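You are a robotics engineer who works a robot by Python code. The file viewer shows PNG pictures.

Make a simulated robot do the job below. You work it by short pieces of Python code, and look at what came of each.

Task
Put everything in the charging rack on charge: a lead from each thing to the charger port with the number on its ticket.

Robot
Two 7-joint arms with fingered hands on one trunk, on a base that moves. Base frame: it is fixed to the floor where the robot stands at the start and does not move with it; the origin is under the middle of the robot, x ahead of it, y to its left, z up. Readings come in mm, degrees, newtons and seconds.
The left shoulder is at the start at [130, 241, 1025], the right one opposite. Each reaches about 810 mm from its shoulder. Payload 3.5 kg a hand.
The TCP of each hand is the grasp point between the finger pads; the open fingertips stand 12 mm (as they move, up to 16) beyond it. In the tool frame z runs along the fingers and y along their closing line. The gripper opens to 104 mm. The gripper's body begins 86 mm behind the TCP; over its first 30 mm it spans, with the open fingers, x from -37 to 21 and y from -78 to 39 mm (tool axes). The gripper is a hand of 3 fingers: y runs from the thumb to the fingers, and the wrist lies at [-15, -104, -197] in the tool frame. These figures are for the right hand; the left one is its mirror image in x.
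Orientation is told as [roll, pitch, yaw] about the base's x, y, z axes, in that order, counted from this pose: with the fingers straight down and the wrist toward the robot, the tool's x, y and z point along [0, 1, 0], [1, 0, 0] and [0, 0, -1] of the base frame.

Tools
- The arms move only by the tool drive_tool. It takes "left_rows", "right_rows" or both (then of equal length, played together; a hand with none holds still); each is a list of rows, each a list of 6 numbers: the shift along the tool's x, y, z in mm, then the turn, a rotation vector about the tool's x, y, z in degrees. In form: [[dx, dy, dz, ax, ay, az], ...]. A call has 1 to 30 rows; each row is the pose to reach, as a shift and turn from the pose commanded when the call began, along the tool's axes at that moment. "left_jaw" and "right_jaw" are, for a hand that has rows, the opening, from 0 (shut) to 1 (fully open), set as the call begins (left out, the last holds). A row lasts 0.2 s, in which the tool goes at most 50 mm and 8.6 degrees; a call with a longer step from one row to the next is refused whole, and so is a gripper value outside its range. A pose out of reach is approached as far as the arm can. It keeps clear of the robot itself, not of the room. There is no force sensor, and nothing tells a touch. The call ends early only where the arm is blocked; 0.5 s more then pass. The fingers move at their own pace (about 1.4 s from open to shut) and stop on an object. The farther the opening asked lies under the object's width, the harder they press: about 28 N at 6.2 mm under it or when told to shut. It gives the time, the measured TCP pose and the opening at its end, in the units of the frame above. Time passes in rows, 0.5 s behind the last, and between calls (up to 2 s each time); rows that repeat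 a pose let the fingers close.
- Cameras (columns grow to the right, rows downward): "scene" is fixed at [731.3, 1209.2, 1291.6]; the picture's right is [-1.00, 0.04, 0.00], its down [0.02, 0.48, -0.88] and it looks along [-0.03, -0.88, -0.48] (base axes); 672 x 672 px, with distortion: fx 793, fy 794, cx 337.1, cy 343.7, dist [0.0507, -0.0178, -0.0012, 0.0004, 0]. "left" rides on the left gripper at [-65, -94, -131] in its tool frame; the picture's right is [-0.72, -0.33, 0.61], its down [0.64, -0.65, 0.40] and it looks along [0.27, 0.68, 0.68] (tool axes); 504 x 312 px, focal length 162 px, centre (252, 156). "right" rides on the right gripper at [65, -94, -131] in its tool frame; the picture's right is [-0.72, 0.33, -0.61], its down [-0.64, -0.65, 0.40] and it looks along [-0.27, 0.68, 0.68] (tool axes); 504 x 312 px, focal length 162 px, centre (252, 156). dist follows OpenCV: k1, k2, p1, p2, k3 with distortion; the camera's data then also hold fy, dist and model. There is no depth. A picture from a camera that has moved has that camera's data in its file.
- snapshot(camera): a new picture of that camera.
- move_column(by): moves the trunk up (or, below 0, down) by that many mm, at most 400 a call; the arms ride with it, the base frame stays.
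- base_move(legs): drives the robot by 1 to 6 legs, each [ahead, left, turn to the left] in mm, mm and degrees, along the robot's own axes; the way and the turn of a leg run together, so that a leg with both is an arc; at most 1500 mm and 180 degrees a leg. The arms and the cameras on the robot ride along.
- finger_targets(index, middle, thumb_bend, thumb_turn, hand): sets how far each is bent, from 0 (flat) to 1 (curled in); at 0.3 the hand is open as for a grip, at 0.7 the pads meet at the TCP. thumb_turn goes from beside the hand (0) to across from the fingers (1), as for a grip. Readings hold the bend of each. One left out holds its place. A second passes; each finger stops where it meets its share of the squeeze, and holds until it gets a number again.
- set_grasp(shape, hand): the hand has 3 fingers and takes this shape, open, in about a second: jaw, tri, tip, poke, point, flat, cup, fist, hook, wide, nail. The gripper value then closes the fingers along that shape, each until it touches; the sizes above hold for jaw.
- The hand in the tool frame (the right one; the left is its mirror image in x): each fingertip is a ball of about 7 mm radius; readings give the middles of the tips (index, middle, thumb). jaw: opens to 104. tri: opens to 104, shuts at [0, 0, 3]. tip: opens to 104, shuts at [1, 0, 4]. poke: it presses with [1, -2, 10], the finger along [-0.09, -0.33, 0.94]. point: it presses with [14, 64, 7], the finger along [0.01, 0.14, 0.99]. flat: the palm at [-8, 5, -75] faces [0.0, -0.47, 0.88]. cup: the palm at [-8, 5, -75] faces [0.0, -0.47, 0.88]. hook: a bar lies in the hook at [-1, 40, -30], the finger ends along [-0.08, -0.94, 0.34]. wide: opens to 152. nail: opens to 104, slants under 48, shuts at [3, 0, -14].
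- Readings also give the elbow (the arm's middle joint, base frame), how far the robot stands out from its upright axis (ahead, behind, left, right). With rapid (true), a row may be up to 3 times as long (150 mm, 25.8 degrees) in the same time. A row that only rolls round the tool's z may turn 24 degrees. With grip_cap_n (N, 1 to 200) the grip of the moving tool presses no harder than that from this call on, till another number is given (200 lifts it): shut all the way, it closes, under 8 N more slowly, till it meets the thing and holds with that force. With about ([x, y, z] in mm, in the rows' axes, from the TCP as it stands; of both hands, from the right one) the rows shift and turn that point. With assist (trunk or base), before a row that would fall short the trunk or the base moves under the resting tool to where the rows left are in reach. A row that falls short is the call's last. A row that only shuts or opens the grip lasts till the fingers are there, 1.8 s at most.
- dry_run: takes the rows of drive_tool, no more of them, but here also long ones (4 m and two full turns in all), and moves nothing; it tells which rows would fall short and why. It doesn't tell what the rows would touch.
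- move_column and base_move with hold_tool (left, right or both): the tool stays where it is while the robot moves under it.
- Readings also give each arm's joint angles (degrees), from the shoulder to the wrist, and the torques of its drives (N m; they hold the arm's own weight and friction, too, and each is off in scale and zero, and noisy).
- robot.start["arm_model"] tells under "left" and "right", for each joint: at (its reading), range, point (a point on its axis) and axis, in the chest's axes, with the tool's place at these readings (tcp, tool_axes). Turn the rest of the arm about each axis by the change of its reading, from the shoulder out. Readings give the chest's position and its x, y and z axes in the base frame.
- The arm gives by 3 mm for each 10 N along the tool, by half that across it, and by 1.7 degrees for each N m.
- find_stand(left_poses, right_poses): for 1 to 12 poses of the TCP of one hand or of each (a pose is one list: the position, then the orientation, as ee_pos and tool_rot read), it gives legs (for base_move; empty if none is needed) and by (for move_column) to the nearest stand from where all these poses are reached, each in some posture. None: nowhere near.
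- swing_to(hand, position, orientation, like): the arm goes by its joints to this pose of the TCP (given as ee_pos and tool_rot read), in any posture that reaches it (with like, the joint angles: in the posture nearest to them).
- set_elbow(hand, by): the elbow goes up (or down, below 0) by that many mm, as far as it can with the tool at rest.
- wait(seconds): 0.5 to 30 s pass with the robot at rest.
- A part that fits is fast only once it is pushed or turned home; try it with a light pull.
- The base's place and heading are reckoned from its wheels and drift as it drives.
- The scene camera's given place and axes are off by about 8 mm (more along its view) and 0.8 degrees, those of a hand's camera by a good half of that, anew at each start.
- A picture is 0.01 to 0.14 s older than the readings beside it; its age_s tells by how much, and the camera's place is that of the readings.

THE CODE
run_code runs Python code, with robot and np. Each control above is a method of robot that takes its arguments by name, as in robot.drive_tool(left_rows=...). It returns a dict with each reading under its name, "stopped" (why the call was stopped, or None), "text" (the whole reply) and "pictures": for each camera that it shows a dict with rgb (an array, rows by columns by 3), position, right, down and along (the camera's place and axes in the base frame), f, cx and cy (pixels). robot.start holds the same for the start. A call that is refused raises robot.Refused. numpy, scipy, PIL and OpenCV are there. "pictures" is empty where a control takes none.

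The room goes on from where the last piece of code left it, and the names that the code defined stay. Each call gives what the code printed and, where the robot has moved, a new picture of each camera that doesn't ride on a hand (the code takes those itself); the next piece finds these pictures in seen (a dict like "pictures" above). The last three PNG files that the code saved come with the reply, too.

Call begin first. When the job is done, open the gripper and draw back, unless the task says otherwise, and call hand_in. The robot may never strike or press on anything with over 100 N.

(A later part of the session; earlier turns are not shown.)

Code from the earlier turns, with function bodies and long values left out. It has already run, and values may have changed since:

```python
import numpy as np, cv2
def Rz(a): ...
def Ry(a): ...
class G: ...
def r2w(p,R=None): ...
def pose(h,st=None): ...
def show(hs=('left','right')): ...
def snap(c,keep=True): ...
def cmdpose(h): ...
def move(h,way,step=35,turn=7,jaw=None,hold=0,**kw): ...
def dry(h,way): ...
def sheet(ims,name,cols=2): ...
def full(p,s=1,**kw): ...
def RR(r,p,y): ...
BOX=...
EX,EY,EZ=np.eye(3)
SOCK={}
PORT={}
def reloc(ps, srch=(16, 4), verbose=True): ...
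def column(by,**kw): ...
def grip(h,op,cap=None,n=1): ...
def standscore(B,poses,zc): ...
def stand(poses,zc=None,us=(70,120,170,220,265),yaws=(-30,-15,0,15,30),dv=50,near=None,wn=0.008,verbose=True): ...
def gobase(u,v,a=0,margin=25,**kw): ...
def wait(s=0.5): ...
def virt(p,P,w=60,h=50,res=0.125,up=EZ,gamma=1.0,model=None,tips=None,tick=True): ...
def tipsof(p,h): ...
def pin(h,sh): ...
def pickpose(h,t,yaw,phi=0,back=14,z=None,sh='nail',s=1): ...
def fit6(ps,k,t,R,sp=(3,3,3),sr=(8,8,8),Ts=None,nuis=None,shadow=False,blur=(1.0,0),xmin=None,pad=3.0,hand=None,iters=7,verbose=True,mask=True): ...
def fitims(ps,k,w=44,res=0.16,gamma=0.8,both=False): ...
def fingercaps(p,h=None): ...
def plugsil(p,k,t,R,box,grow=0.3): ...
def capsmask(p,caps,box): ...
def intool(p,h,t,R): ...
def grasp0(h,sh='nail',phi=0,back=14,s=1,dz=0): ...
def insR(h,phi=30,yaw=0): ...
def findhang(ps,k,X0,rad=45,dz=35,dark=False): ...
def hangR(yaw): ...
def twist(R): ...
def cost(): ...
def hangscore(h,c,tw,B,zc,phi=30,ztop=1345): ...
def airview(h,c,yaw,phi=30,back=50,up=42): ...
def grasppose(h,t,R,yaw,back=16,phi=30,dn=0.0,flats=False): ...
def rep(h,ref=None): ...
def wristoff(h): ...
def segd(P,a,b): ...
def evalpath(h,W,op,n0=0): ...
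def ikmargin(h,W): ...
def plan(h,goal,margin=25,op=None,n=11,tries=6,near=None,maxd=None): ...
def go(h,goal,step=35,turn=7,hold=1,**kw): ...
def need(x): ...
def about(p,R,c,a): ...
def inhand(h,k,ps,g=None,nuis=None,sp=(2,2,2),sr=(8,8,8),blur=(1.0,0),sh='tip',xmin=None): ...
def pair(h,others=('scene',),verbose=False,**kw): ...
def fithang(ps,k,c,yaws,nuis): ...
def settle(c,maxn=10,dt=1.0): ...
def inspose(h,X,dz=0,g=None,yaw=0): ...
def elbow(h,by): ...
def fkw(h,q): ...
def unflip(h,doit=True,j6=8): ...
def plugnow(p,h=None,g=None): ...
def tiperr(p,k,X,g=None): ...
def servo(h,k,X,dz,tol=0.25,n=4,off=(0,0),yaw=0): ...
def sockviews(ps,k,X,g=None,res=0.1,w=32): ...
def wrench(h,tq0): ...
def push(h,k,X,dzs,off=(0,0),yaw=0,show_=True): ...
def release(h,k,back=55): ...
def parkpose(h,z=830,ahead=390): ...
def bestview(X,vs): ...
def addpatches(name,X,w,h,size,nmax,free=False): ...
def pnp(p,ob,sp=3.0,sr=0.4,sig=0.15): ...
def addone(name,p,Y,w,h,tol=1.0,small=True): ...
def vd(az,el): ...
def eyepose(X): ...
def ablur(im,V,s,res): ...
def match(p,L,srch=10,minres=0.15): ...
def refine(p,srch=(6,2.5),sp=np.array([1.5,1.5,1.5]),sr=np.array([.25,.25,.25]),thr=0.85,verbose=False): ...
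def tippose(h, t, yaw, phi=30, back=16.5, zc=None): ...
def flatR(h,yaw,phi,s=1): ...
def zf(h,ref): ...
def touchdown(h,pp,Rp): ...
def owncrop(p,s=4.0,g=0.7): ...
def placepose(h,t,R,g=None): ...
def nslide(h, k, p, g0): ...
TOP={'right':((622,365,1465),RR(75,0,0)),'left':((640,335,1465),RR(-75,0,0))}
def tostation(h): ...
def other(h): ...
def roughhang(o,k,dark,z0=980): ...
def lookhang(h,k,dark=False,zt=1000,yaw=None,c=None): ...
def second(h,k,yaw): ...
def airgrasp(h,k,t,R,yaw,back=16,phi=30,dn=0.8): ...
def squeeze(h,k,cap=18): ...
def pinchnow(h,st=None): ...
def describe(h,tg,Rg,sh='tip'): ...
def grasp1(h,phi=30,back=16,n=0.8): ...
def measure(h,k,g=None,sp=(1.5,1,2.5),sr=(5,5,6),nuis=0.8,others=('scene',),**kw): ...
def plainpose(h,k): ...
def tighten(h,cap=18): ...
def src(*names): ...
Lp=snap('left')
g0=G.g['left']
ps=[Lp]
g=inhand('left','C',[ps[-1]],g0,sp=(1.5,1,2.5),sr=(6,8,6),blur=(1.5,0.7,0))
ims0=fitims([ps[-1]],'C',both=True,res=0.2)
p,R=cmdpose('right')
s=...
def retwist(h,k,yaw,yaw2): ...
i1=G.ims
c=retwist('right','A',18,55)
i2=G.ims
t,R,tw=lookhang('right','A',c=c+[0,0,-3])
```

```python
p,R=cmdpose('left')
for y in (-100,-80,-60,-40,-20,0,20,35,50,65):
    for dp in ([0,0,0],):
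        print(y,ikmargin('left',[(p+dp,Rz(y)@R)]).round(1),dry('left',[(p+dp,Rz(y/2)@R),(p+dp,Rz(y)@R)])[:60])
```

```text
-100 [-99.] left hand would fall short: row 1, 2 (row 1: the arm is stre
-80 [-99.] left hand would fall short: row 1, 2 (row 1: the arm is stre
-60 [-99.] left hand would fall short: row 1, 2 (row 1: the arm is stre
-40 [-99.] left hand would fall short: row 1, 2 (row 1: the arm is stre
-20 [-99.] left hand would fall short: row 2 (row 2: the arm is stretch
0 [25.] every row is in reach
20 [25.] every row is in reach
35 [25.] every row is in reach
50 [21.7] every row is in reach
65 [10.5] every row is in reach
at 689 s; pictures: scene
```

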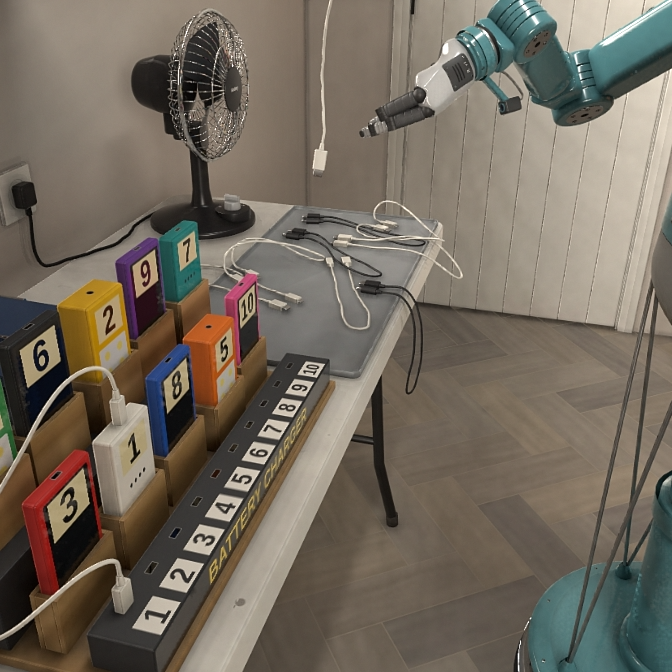

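```python
pr,Rr=cmdpose('right'); need(move('right',[(pr+[-25,0,0],Rr)]))
need(move('left',[(p,Rz(55)@R)],turn=4,hold=2)); wait(3); rep('left')
t,R_,tw=lookhang('right','A'); sheet(G.ims+[owncrop(snap('left'),2.75)],'a.png',5); show()
```

```text
left  op 4.0 [-0.9, 8.4, 5.4] [0.0, -12.3, 2.9]
hang [625.9 311.9 990.4] [0.87]
settled after 2
right dx [-1.02  0.68 -0.07  0.14 -0.13 -0.2 ] lm 9/9 med 0.14
hang [ 613.9  354.  1003.6] [0.88 0.85]
[(9.9, -73), (4.0, -26), (14.2, 19), (10.6, 85)]
t [615.5 357.3 990.2] axis [-0.12  0.21 -0.97] twist -26.0 sd [0.5 0.9 0.8 1.3 0.9 1. ] nuis [ 0.3 -0.5]
twist -26
left [ 643.9  335.9 1510.4] rpy [-75.    0.   54.8] open 3.8 q [150, -2, -105, 64, 72, -70, 154]
right [ 544.1  344.  1052.3] rpy [-59.7  -0.   90.1] open 24.5 q [50, 36, -54, 131, 26, -60, -34]
base [ 50.5 391.2  -0.1] chest [  88.  392. 1233.] t 701.7
at 702 s; pictures: scene, a.png
```

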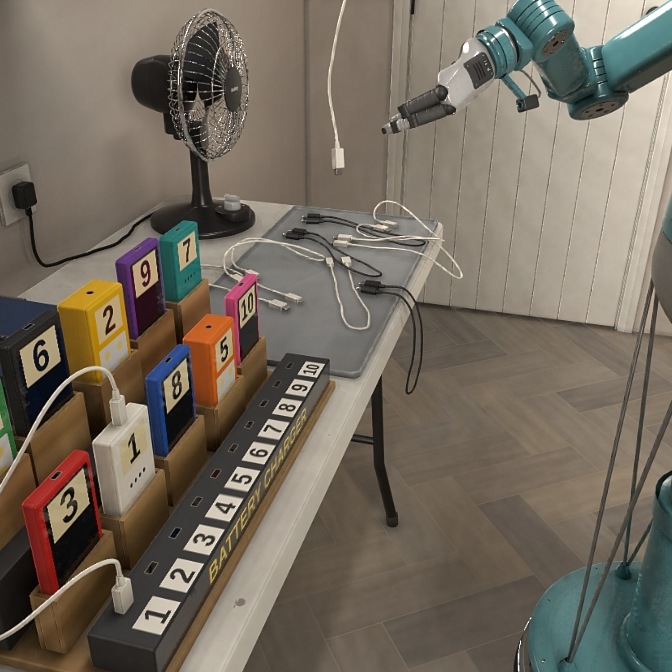

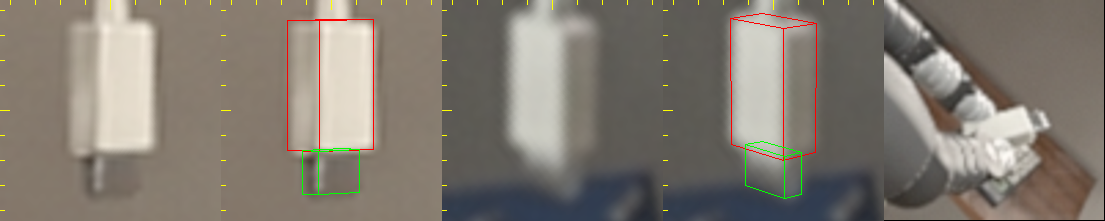

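```python
t,R=second('right','A',-26); 
airgrasp('right','A',t,R,-26)
sheet(G.ims,'a.png',6); show()
```

```text
fit A dx [ 0.3 -0.3 -0.2  0.5  0.2 -0.5  0.  -0.2 -0.2 -0.2] sd [0.52 0.53 1.04 1.23 0.79 0.74] [0.049, 0.046, 0.091]
t [615.7 357.5 989.9] axis [-0.11  0.22 -0.97] twist -27
right  op 10.2 [0.6, 12.0, 3.7] [0.2, -14.4, 2.8]
fit A dx [-2.3 -0.  -1.6  0.1  0.3  1.3] sd [0.44 0.65 1.1  2.89 3.51 3.5 ] [0.083]
right pinch(back,w,n) [13.7  0.7  1.5] rot(tw,pitch,yaw) [0.1 0.3 1.3] tip [18.  -0.7 16.3]
left [ 643.8  335.6 1510.4] rpy [-75.    0.   54.8] open 4.3 q [150, -2, -105, 64, 72, -70, 154]
right [ 614.9  353.5 1009.3] rpy [-48.4  -7.8  61.9] open 10.2 q [46, 16, -51, 111, 4, -71, -15]
base [ 50.5 391.2  -0.1] chest [  88.  392. 1233.] t 709.2
at 709 s; pictures: scene, a.png
```

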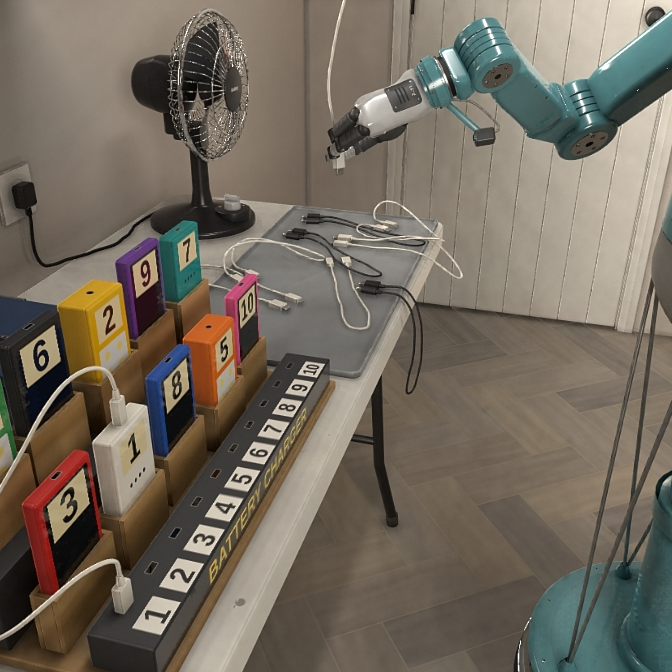

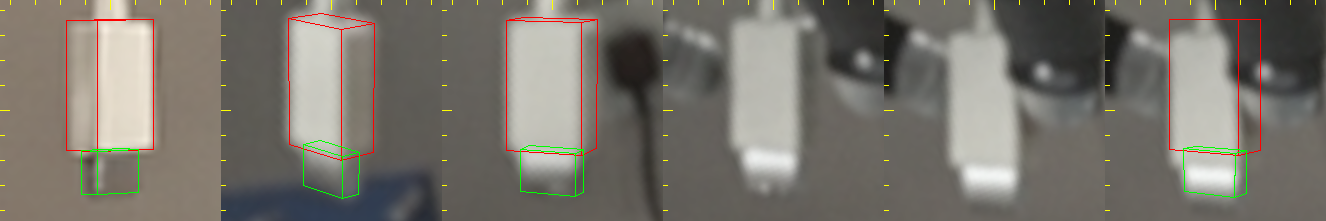

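```python
G.g['right']=grasp1('right',30,16.3,1.0)
tighten('right'); plainpose('right','A'); G.ims=[]
ps=measure('right','A'); refA=ps
sheet(G.ims,'a.png',4); show()
```

```text
right  op 8.3 [2.3, 11.2, 4.9] [0.0, -12.1, 3.1]
fit A dx [ 2.3  0.5  2.7  0.3 -1.   2.2 -0.4 -0.5] sd [0.4  0.54 0.72 2.55 3.59 2.77] [0.033, 0.102]
right pinch(back,w,n) [18.6 -0.1 -1.3] rot(tw,pitch,yaw) [ 0.3 -1.   2.2] tip [24.  -1.7 15.8]
left [ 643.9  335.7 1510.5] rpy [-75.    0.   54.8] open 4.3 q [150, -2, -105, 64, 72, -70, 154]
right [ 614.   354.6 1013.5] rpy [-60.    0.3  78.3] open 7.8 q [50, 24, -56, 113, 11, -60, -29]
base [ 50.5 391.2  -0.1] chest [  88.  392. 1233.] t 713.3
at 713 s; pictures: scene, a.png
```

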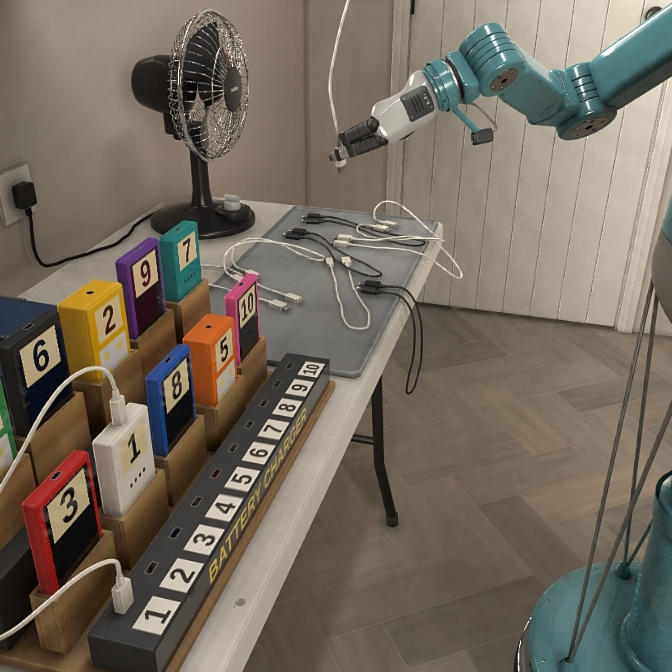

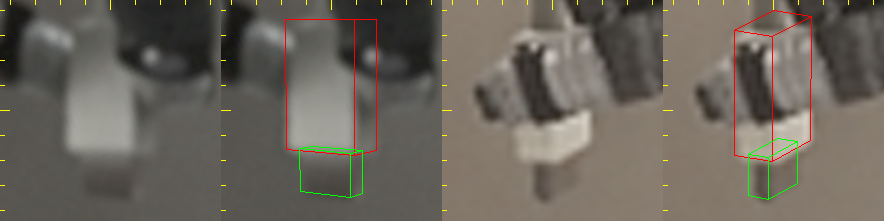

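```python
need(go('right',((610,260,1120),insR('right',38,0)),step=25))
p,R=cmdpose('left'); need(move('left',[(np.array([640,345,1470.]),TOP['left'][1])],turn=6))
need(go('left',((640,420,1300),Rz(-30)@RR(-25,0,0)),step=30))
need(go('right',((590,210,1170),insR('right',40,0)),step=25))
need(go('left',((610,480,1200),Ry(-25)@flatR('left',-150,30)),step=30))
need(go('left',((590,490,1180),insR('left',42,0)),step=30))
rep('left');rep('right'); show()
sheet([full(snap('left'),1.3),full(snap('right'),1.3)],'a.png',2)
```

```text
left  op 4.0 [-1.2, 9.8, 4.0] [-0.7, -12.7, 3.1]
right  op 7.4 [1.4, 11.5, 4.2] [-0.3, -13.3, 2.8]
left [ 592.8  490.1 1179.2] rpy [ 47.9   0.  -90.3] open 4.0 q [97, 47, -75, 114, 73, -51, -33]
right [ 592.6  208.5 1170.7] rpy [-50.2   0.2  90.1] open 7.4 q [68, 52, -40, 116, 75, -64, -53]
base [ 50.5 391.2  -0.1] chest [  85.  392. 1240.] t 730.0
at 730 s; pictures: scene, a.png
```

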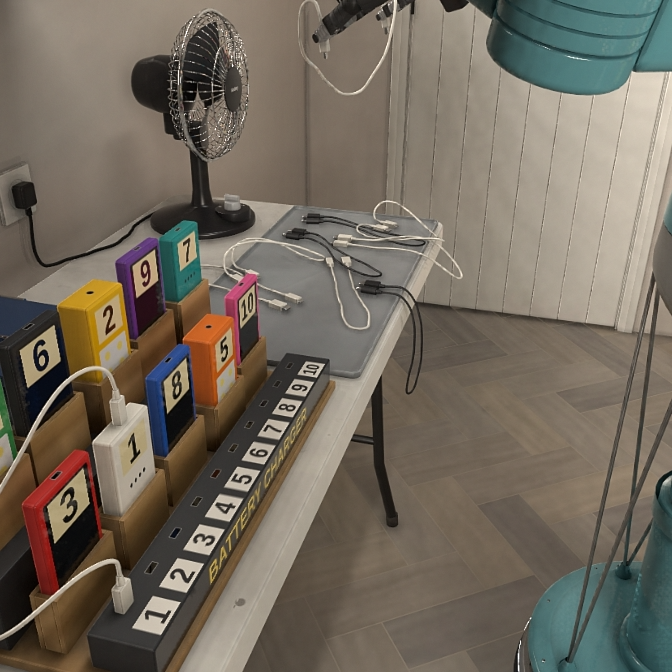

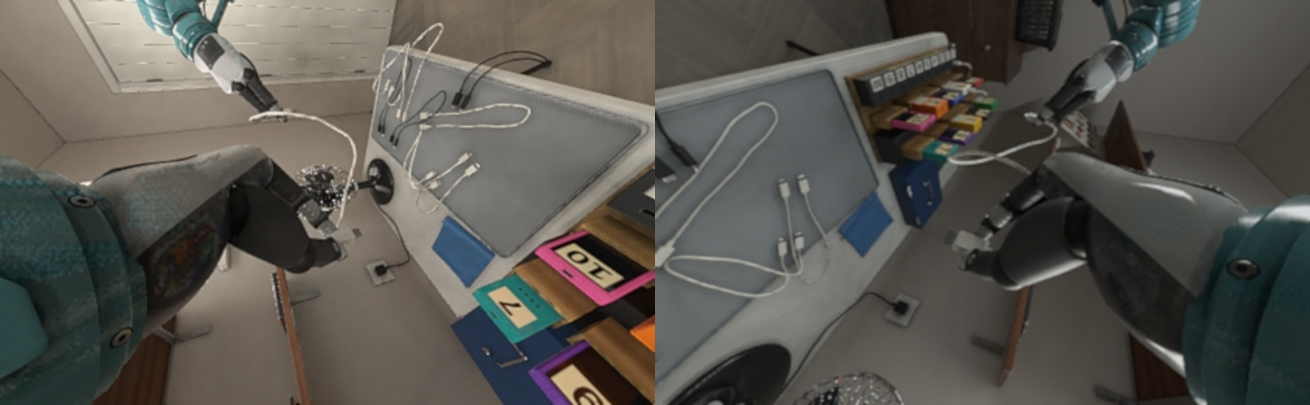

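```python
X=np.array(SOCK[6]); print(X)
poses=[('left',*inspose('left',X,0)),('left',*inspose('left',X,70)),('right',np.array([660,620,1100.]),insR('right',38,0))]
for zc in (1180,1232):
    stand(poses,zc,us=(60,90,120,150,180),yaws=(0,),dv=25,wn=0.002)
print(inspose('left',X,0)[0])
```

```text
[752.1  859.38 975.  ]
stand [ 60.   578.02   0.  ] score 34.8 best 35.0 [[4, 28, 34, 43, 53], [18, 34, 41, 49, 57], [32, 45, 44, 37, 23]]
stand [120.   828.02   0.  ] score 35.0 best 35.0 [[27, 31, 38, 47, 35], [27, 35, 44, 48, 36], [27, 34, 36, 36, 36]]
[747.12 857.03 994.35]
at 730 s; pictures: none, as the robot has not moved
```

```python
need(gobase(120,800,0)); wait(1)
Lp=snap('left'); Rp=snap('right'); reloc([Lp,Rp]); show()
Lp=snap('left'); Rp=snap('right'); refine(Lp,verbose=True); refine(Rp,verbose=True)
sheet([full(Lp,1.5),full(Rp,1.5)],'a.png',2)
```

```text
left dx [ 4.65 -1.05 -0.35  0.16  0.12 -0.43] lm 13/14 med 0.10
right dx [ 1.23  1.64 -0.34 -0.   -0.13 -0.61] lm 23/23 med 0.13
left [ 663.5  891.3 1179.5] rpy [ 47.9   0.  -90.9] open 5.4 q [97, 47, -75, 114, 73, -51, -33]
right [ 658.4  611.3 1170.9] rpy [-50.2   0.3  89.4] open 7.4 q [68, 52, -40, 116, 75, -64, -53]
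base [117.4 798.8  -0.6] chest [ 156.  798. 1240.] t 734.2
left dx [-0.19 -1.79 -0.21  0.17  0.2   0.12] lm 13/14 med 0.07
right dx [ 0.01  0.71 -0.6   0.02 -0.2  -0.04] lm 23/23 med 0.13
at 734 s; pictures: scene, a.png
```

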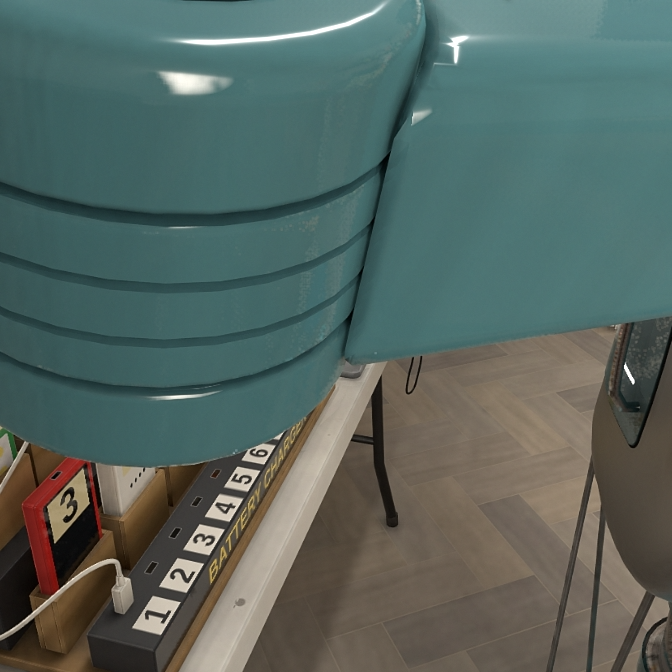

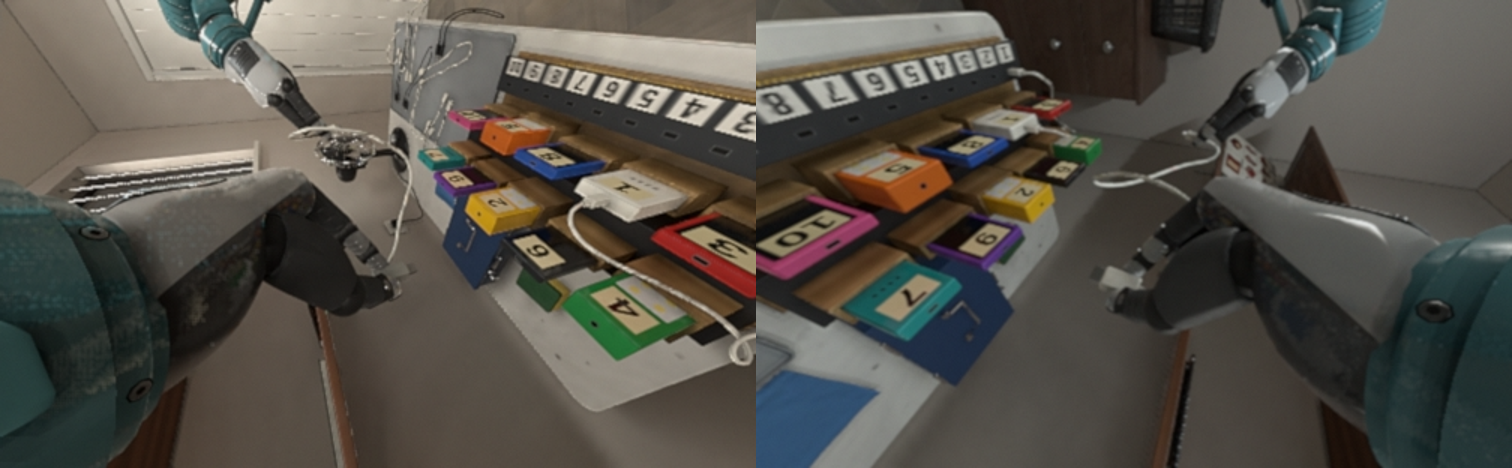

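```python
BOX['plug1']=((660,845,780),(740,1080,965)); BOX['port1']=((605,955,780),(680,1080,875))
X=np.array(SOCK[6])
need(go('right',((690,600,1140),insR('right',38,0)),step=25))
need(go('left',inspose('left',X,60),step=20,margin=15)); wait(1)
print(G.st['left_elbow'],r2w(G.st['left_elbow'],np.eye(3))[0])
Lp=snap('left'); Rp=snap('right'); refine(Lp,verbose=True); refine(Rp,verbose=True)
sheet([full(Lp,1.5),full(Rp,1.5)],'a.png',2); show()
```

```text
[762.1, 1013.9, 1167.1] [ 427.69 1191.95 1167.1 ]
left dx [-0.22 -0.11 -0.07  0.28 -0.    0.31] lm 18/20 med 0.16
right dx [-1.45 -0.02  0.14 -0.   -0.06  0.  ] lm 24/24 med 0.16
left [ 747.2  858.2 1056.3] rpy [ 55.9  -2.1 -88.6] open 5.4 q [79, 36, -79, 98, 44, -33, -30]
right [ 691.9  600.  1139.6] rpy [-52.   -0.3  89.9] open 7.7 q [64, 51, -41, 110, 75, -57, -61]
base [117.4 798.8  -0.6] chest [ 156.  798. 1240.] t 740.6
at 741 s; pictures: scene, a.png
```

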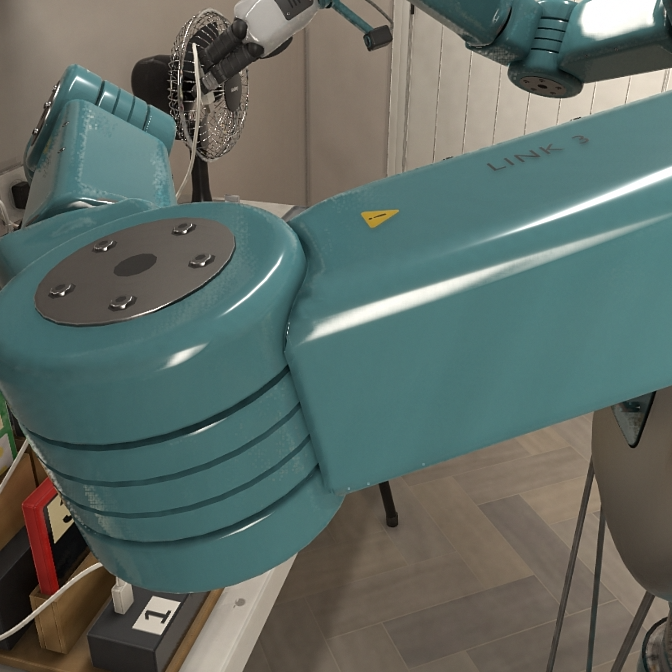

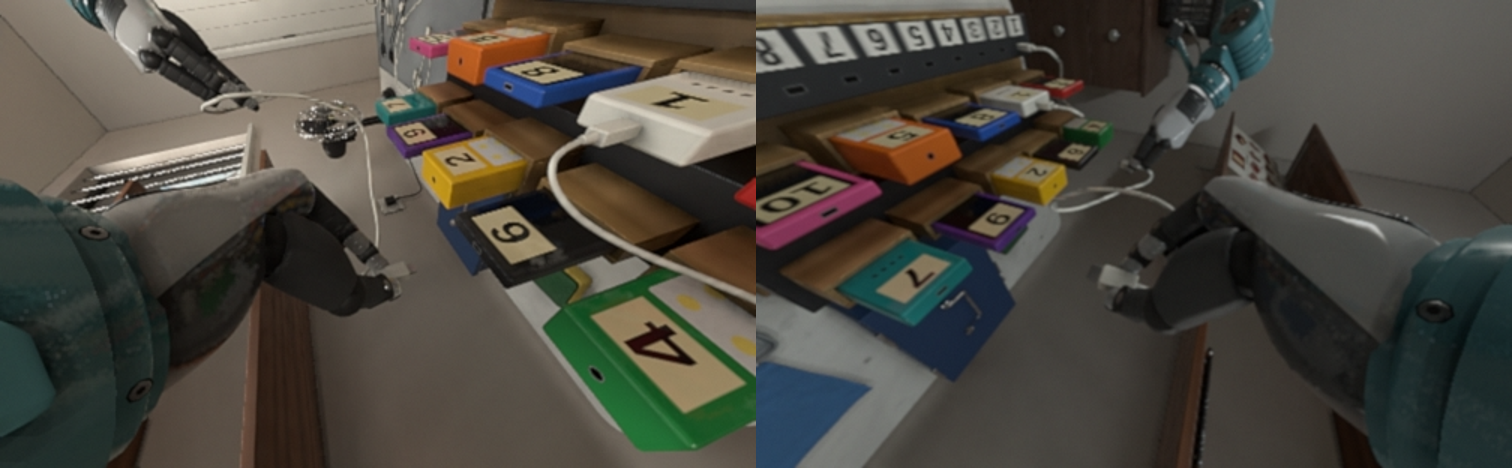

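```python
poses=[('left',*inspose('left',X,0)),('left',*inspose('left',X,60)),('right',*pose('right')),('right',*inspose('right',np.array(PORT[6]),0))]
for zc in (1180,1232):
  for B in [(60,600,0),(60,660,0),(90,660,0),(120,660,0),(60,720,0),(90,720,0)]:
    sc,det=standscore(np.array([B],float),poses,zc); print(zc,B,sc.round(1),[d[0].round(0).astype(int).tolist() for d in det])
```

```text
1180 (60, 600, 0) [23.9] [[9, 25, 33, 42, 53], [22, 31, 39, 47, 58], [29, 43, 48, 42, 30], [22, 26, 24, 8, -16]]
1180 (60, 660, 0) [33.8] [[13, 22, 31, 42, 54], [19, 28, 37, 47, 59], [28, 41, 54, 52, 39], [32, 37, 35, 24, -4]]
1180 (90, 660, 0) [33.5] [[12, 21, 31, 41, 53], [18, 27, 37, 47, 59], [30, 43, 56, 51, 36], [32, 38, 37, 27, -5]]
1180 (120, 660, 0) [33.5] [[14, 22, 30, 40, 52], [19, 28, 37, 46, 58], [32, 45, 47, 47, 33], [32, 39, 38, 29, -7]]
1180 (60, 720, 0) [34.1] [[12, 22, 33, 43, 51], [17, 28, 38, 49, 51], [29, 41, 52, 56, 42], [32, 38, 34, 34, 24]]
1180 (90, 720, 0) [34.5] [[15, 24, 34, 44, 54], [18, 29, 39, 50, 55], [30, 42, 53, 55, 41], [32, 42, 38, 36, 25]]
1232 (60, 600, 0) [19.2] [[-35, 23, 30, 39, 49], [6, 27, 35, 44, 53], [26, 40, 47, 42, 30], [18, 20, 20, 5, -12]]
1232 (60, 660, 0) [29.] [[-8, 18, 27, 37, 49], [15, 23, 33, 43, 55], [25, 38, 50, 52, 41], [29, 32, 26, 16, -6]]
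1232 (90, 660, 0) [31.9] [[7, 16, 26, 36, 48], [13, 22, 32, 42, 54], [28, 40, 52, 55, 42], [31, 34, 30, 20, -5]]
1232 (120, 660, 0) [31.7] [[8, 16, 25, 35, 47], [13, 22, 31, 41, 53], [31, 43, 49, 49, 39], [32, 36, 34, 23, -4]]
1232 (60, 720, 0) [28.8] [[6, 17, 27, 38, 47], [12, 23, 33, 44, 49], [25, 36, 47, 59, 48], [32, 30, 24, 22, 19]]
1232 (90, 720, 0) [31.7] [[11, 18, 28, 38, 50], [14, 24, 34, 44, 52], [26, 38, 48, 58, 46], [32, 35, 28, 25, 22]]
at 741 s; pictures: none, as the robot has not moved
```

```python
need(gobase(70,670,0,hold_tool='both')); column(-55,hold_tool='both'); wait(1)
Lp=snap('left'); Rp=snap('right'); reloc([Lp,Rp]); show()
need(move('left',inspose('left',X,40),step=10,hold=1)); print(r2w(G.st['left_elbow'],np.eye(3))[0])
G.ims=[]; ps=pair('left',verbose=True); sheet([virt(p,X+[0,0,40],90,110,0.25,gamma=0.8) for p in ps],'a.png',2)
```

```text
left dx [-1.15  0.16  0.3   0.27  0.03  0.26] lm 18/20 med 0.15
right dx [-1.66  1.87  0.46 -0.05 -0.08  0.02] lm 23/24 med 0.16
left [ 743.7  858.5 1055.7] rpy [ 55.9  -2.2 -88.3] open 5.4 q [94, 51, -85, 91, 90, -26, -69]
right [ 690.1  600.1 1138.9] rpy [-51.9  -0.3  90.3] open 8.3 q [80, 27, -48, 99, 61, -67, -49]
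base [ 67.6 666.8  -0.3] chest [ 122.  665. 1186.] t 747.3
[ 359.2  1118.28 1158.8 ]
left dx [ 0.2  -1.77 -0.75  0.26  0.08  0.21] lm 19/22 med 0.13
at 748 s; pictures: scene, a.png
```

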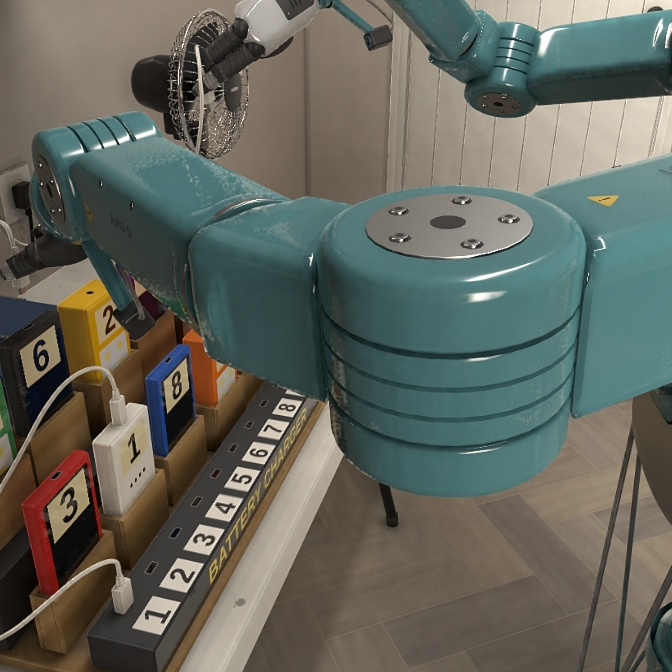

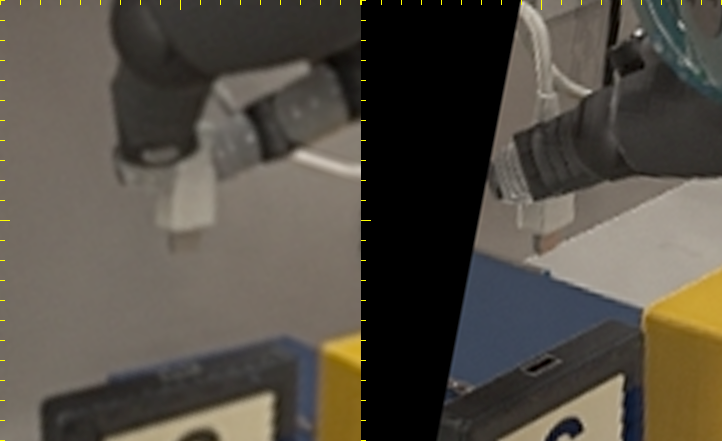

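```python
need(move('left',inspose('left',X,22),step=8,hold=2)); G.ims=[]
ps=measure('left','C',nuis=0.4); rep('left')
print(tiperr(ps[0],'C',X))
sheet(G.ims+sockviews(ps,'C',X+[0,0,6],res=0.2,w=44),'a.png',4)
```

```text
fit C dx [ 0.  -0.1 -0.1 -0.5 -0.7  0.2 -0.   0. ] sd [0.47 0.71 0.85 3.09 2.33 2.42] [0.017, 0.127]
left pinch(back,w,n) [16.5  1.6  2. ] rot(tw,pitch,yaw) [ 0.8  3.5 -2.2] tip [-19.3  -3.4  19.2]
left  op 5.4 [-1.2, 9.8, 4.0] [0.1, -12.3, 3.7]
(array([-0.02, -0.2 , 15.04]), array([0.21, 0.65, 0.59]))
at 750 s; pictures: scene, a.png
```

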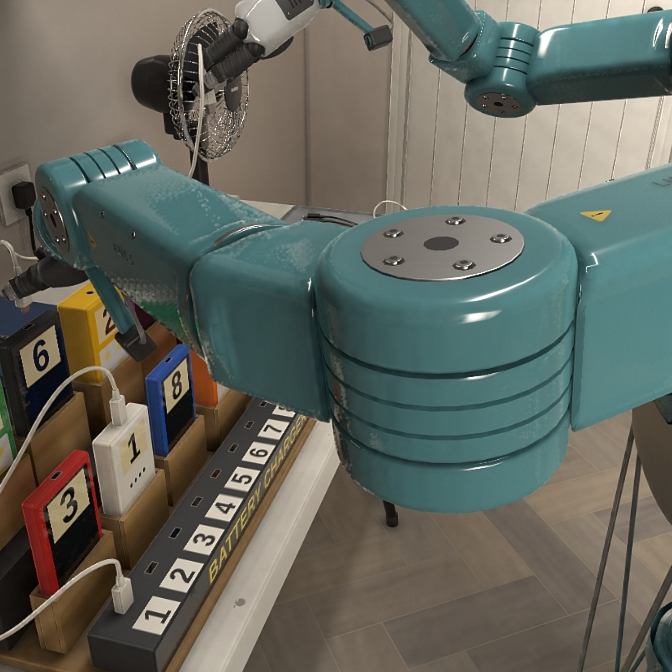

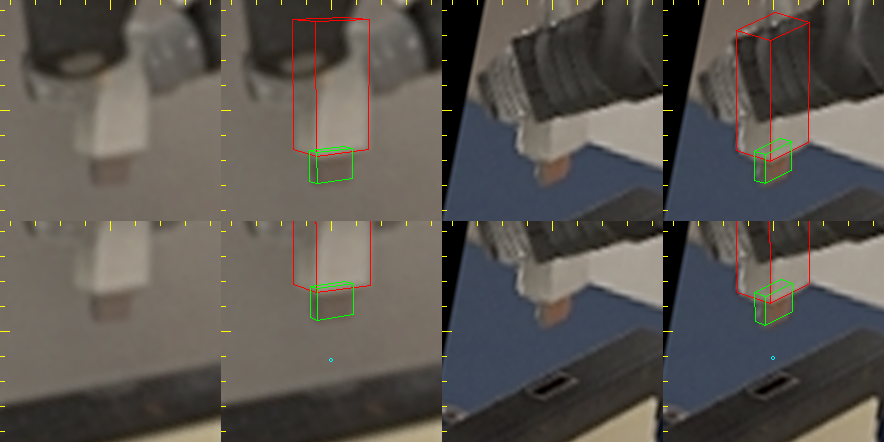

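```python
p=servo('left','C',X,8.5); G.ims=[]
ps=pair('left'); print(tiperr(ps[0],'C',X))
sheet(sockviews(ps,'C',X,res=0.1,w=32),'a.png',4)
```

```text
servo err [-0.6   0.12 -0.12] [ 0.3  0.3 -0. ] lm 22 it 4
(array([-0.61,  0.14,  2.08]), array([ 0.32,  0.31, -0.01]))
at 753 s; pictures: scene, a.png
```

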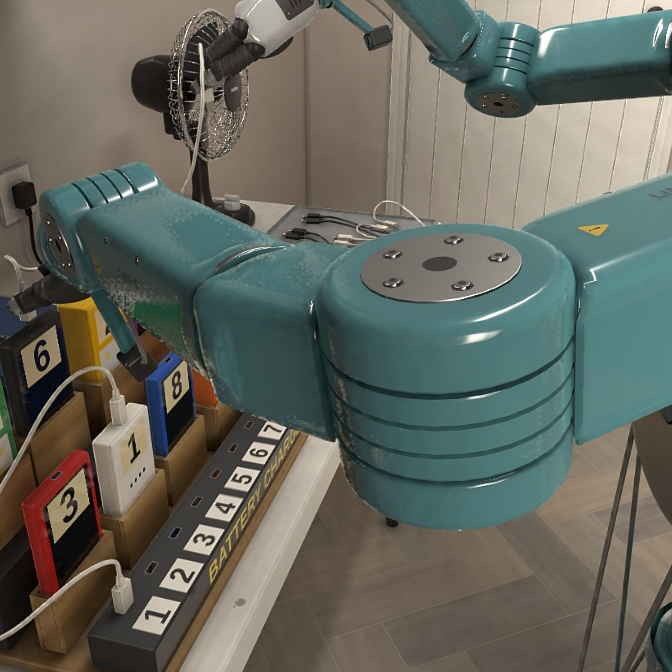

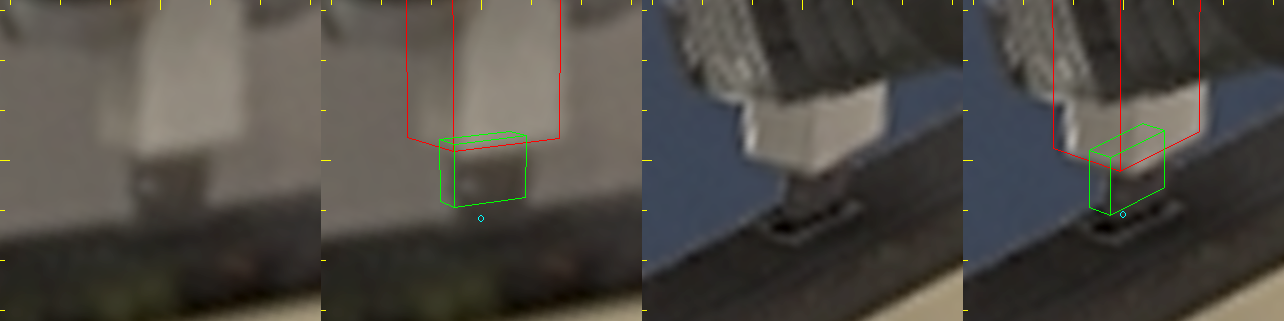

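```python
G.tq0=np.array(G.st['left_joint torques'])
o=push('left','C',X,[6.5,4.5,2.5,0.5,-1.5],off=(0.3,0))
ps=pair('left'); sheet(sockviews(ps,'C',X,res=0.1,w=32),'a.png',4)
```

```text
cmd 6.5 is 6.53 xy [-0.03 -0.56] rot [ 0.  -0.5  0.1] F [-1.4  0.7  1.2] lm 19 [-1.3, 9.3, 5.1] [0.0, -11.6, 2.6]
cmd 4.5 is 5.93 xy [-0.05 -0.58] rot [-0.  -0.6  0.1] F [-0.8  0.6  2.6] lm 20 [-1.3, 9.3, 5.1] [-0.2, -12.8, 3.0]
cmd 2.5 is 5.50 xy [ 0.15 -0.62] rot [-0.1 -0.7  0.1] F [-0.1  0.5  3.6] lm 20 [-1.3, 9.3, 5.1] [-0.2, -12.8, 3.0]
cmd 0.5 is 4.27 xy [ 0.32 -1.06] rot [-0.2 -0.8  0.1] F [-2.4  0.9  5.4] lm 20 [-0.2, 9.8, 4.5] [0.4, -11.9, 2.3]
cmd -1.5 is 2.02 xy [ 0.45 -1.81] rot [-0.3 -1.1  0.1] F [-2.6  0.6  6.2] lm 15 [-0.2, 9.8, 4.5] [1.7, -10.9, 2.3]
at 756 s; pictures: scene, a.png
```

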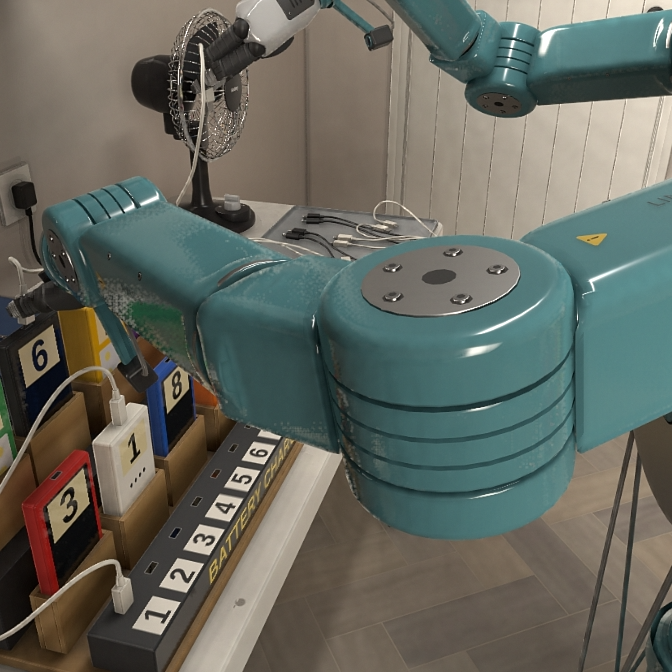

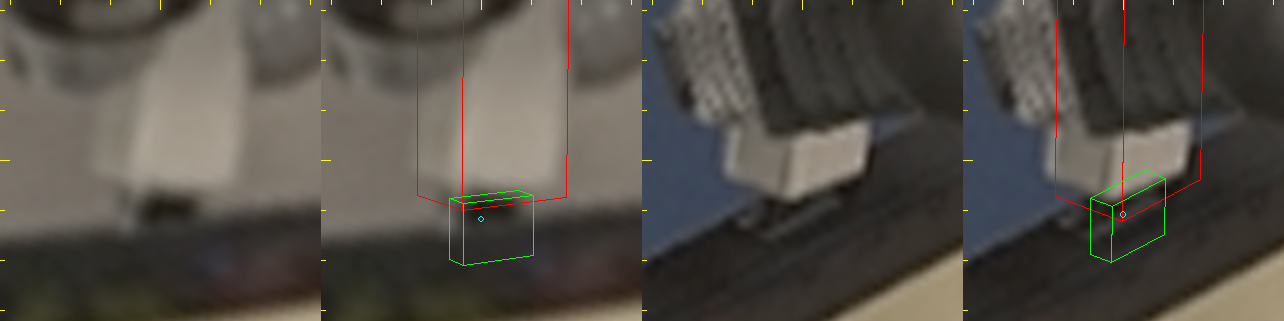

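```python
ims=[virt(ps[1],X+[0,0,8],40,40,0.125,gamma=0.7),virt(ps[0],X+[0,0,8],40,40,0.125,gamma=0.7)]
o=push('left','C',X,[1,3.5],off=(0.3,0))
G.ims=[]; g_old=G.g['left']; ps=measure('left','C',nuis=0.8,sr=(5,10,6),sp=(2,1,3)); print(tiperr(ps[0],'C',X))
ims+=[virt(ps[1],X+[0,0,8],40,40,0.125,gamma=0.7),virt(ps[0],X+[0,0,8],40,40,0.125,gamma=0.7)]
sheet(ims+G.ims,'a.png',4)
```

```text
cmd 1.0 is 2.85 xy [-0.26 -1.22] rot [-0.  -0.7  0.1] F [-1.2  1.   3.1] lm 17 [-0.2, 9.8, 4.5] [0.5, -12.5, 1.7]
cmd 3.5 is 3.90 xy [-0.32 -0.35] rot [ 0.1 -0.5  0. ] F [0.  0.8 1.1] lm 21 [-0.2, 9.8, 4.5] [0.4, -12.0, 2.9]
fit C dx [ 0.4  0.1  0.1 -1.  -6.3 -0.9 -0.   0.3] sd [0.46 0.78 1.09 3.55 2.5  2.31] [0.064, 0.074]
left pinch(back,w,n) [16.6  1.3  3.8] rot(tw,pitch,yaw) [-0.4 -2.7 -3.1] tip [-20.1  -3.4  18.7]
(array([-0.75, -0.36, -2.8 ]), array([0.98, 5.78, 1.09]))
at 758 s; pictures: scene, a.png
```

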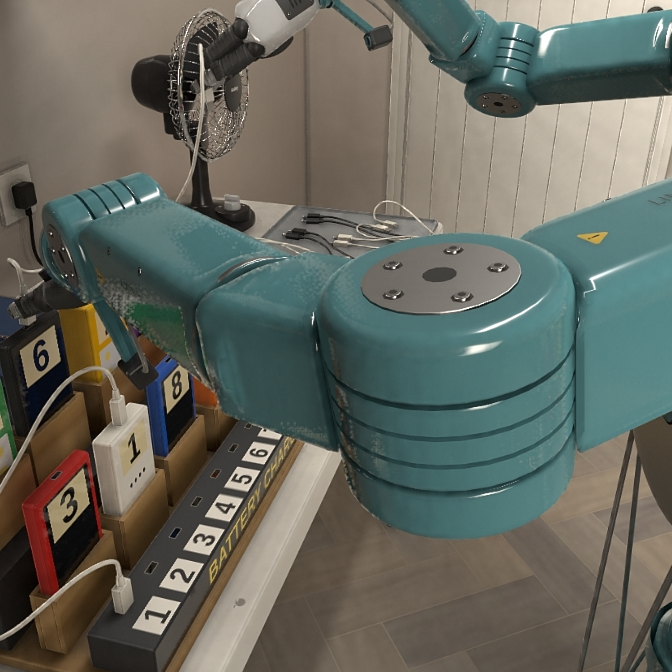

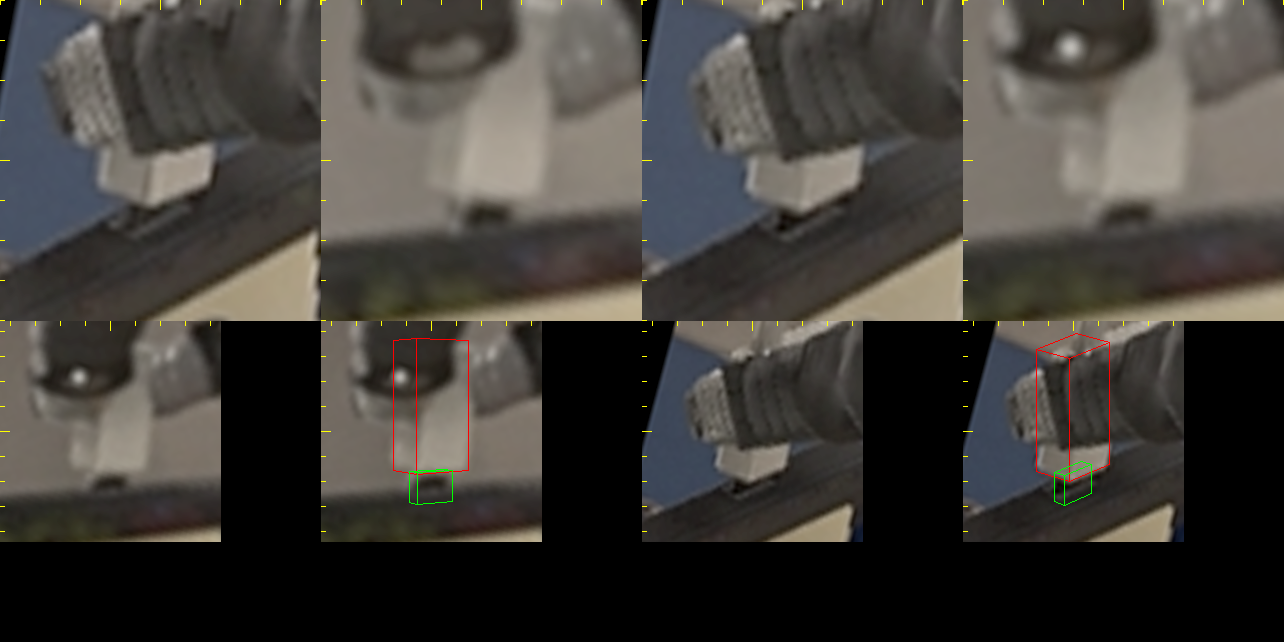

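```python
G.g['left']=g_old; ims=[]
for dz in [2.5,0,-2,-4]:
    o=push('left','C',X,[dz],off=(2.3,0.5)); S=snap('scene'); ims+=[virt(S,X+[0,0,8],40,40,0.125,gamma=0.7),virt(o[0],X+[0,0,8],40,40,0.125,gamma=0.7)]
sheet(ims,'a.png',4)
```

```text
cmd 2.5 is 3.46 xy [-0.58 -0.84] rot [-0.1 -0.8  0.1] F [-1.3  0.9  2.3] lm 14 [-0.2, 9.8, 4.5] [-1.1, -12.1, 3.4]
cmd 0.0 is 2.80 xy [-0.68 -1.08] rot [-0.3 -0.9  0.1] F [-1.9  1.   5.8] lm 15 [-0.2, 9.8, 4.5] [-0.2, -12.0, 2.7]
cmd -2.0 is 2.42 xy [ 0.11 -1.12] rot [-0.4 -1.   0.1] F [-1.7  0.7  6.6] lm 13 [-0.2, 9.8, 4.5] [-0.2, -12.0, 2.7]
cmd -4.0 is 1.60 xy [ 0.55 -1.49] rot [-0.4 -1.   0.1] F [-2.3  0.8  8. ] lm 13 [-0.2, 9.8, 4.5] [0.1, -11.4, 1.8]
at 761 s; pictures: scene, a.png
```

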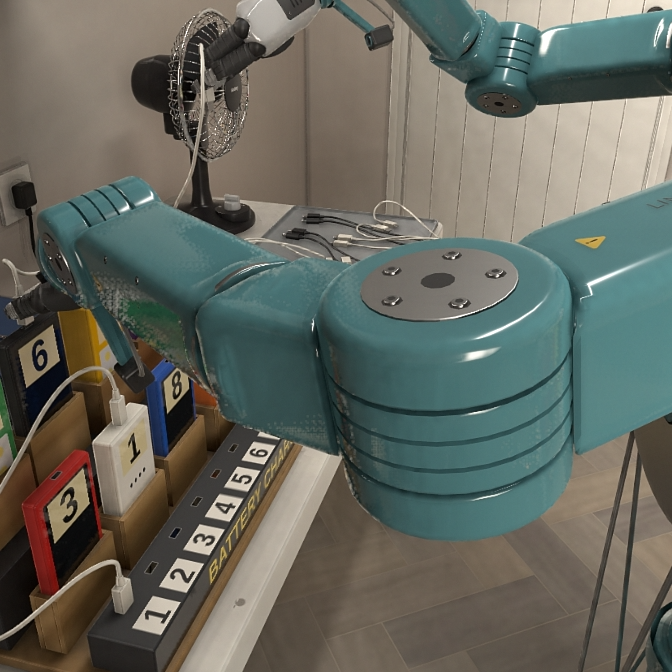

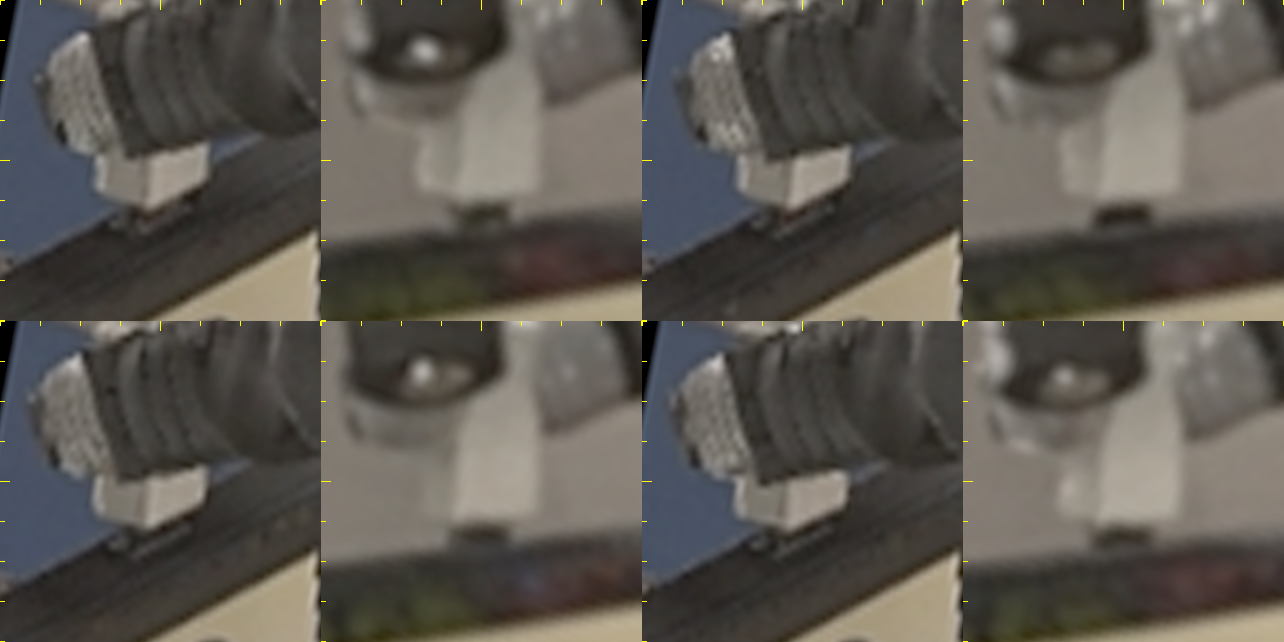

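```python
ims=[]
for dz in [-6,-8]:
    o=push('left','C',X,[dz],off=(2.0,0.8)); S=snap('scene'); ims+=[virt(S,X+[0,0,8],40,40,0.125,gamma=0.7),virt(o[0],X+[0,0,8],40,40,0.125,gamma=0.7)]
sheet(ims,'a.png',4)
```

```text
cmd -6.0 is -1.11 xy [ 0.39 -1.23] rot [-0.4 -1.1  0.1] F [-2.8  1.   8.1] lm 15 [-0.2, 9.8, 4.5] [0.6, -12.2, 3.4]
cmd -8.0 is -1.30 xy [ 0.05 -1.27] rot [-0.5 -1.3  0.2] F [-0.6  0.6  8.6] lm 14 [-0.2, 9.8, 4.5] [1.1, -12.1, 3.3]
at 762 s; pictures: scene, a.png
```

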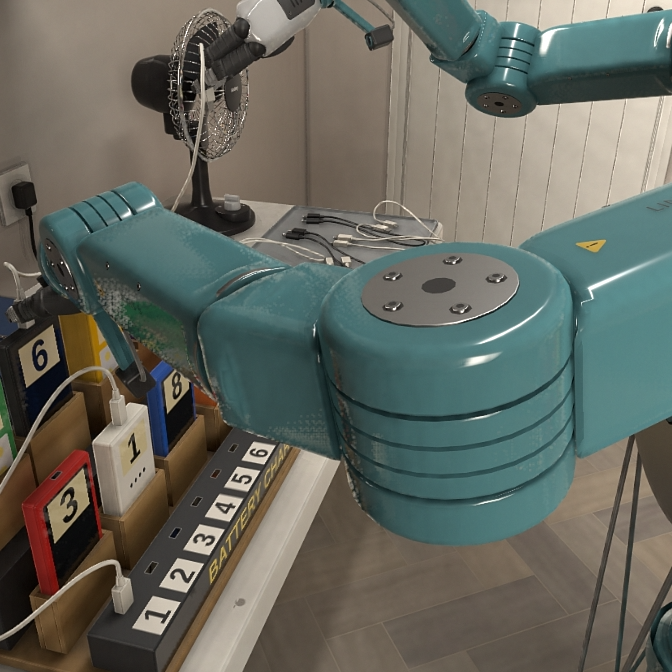

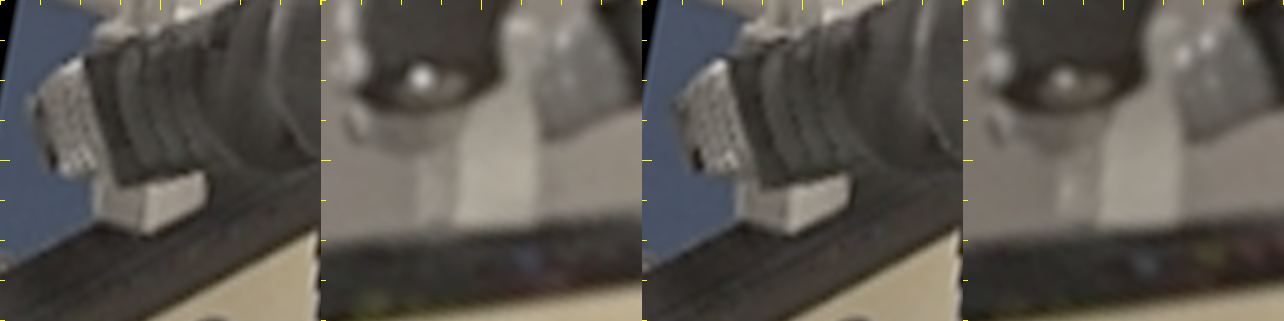

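```python
ims=[]
o=push('left','C',X,[-2,1,2.5],off=(1.0,0.5)); S=snap('scene'); ims+=[virt(S,X+[0,0,8],40,40,0.125,gamma=0.7),virt(o[-1],X+[0,0,8],40,40,0.125,gamma=0.7)]
o=push('left','C',X,[-1],off=(0.5,0.5))
pb=release('left','C'); S=snap('scene'); ims+=[virt(S,X+[0,0,8],40,40,0.125,gamma=0.7),virt(pb,X+[0,0,8],40,40,0.125,gamma=0.7)]
sheet(ims,'a.png',4); sheet([full(pb,1.5),full(snap('right'),1.5)],'b.png',2); show()
```

```text
cmd -2.0 is -0.16 xy [-0.04 -0.51] rot [-0.2 -0.6 -0. ] F [0.9 0.3 2.8] lm 18 [-0.2, 9.8, 4.5] [-0.2, -11.7, 4.4]
cmd 1.0 is 0.81 xy [ 0.47 -0.68] rot [-0.3  0.2 -0.2] F [0.1 1.4 0.3] lm 22 [-1.1, 9.0, 5.2] [-2.1, -11.6, 3.1]
cmd 2.5 is 1.36 xy [ 0.78 -0.31] rot [-0.3  0.2 -0.2] F [-0.9  1.2 -1.4] lm 20 [-1.3, 9.3, 4.0] [-2.3, -13.0, 3.1]
cmd -1.0 is 0.14 xy [ 0.77 -0.77] rot [-0.3 -0.3 -0.1] F [0.4 0.9 2.1] lm 20 [-1.3, 9.3, 4.0] [-1.6, -12.6, 3.0]
left [ 693.2  858.6 1015.3] rpy [ 56.8  -2.7 -89.4] open 24.5 q [88, 59, -86, 105, 74, -21, -56]
right [ 689.1  600.1 1139.5] rpy [-51.9  -0.3  90.3] open 8.5 q [81, 27, -47, 99, 61, -67, -49]
base [ 67.5 666.8  -0.3] chest [ 121.  665. 1187.] t 769.8
at 770 s; pictures: scene, a.png, b.png
```

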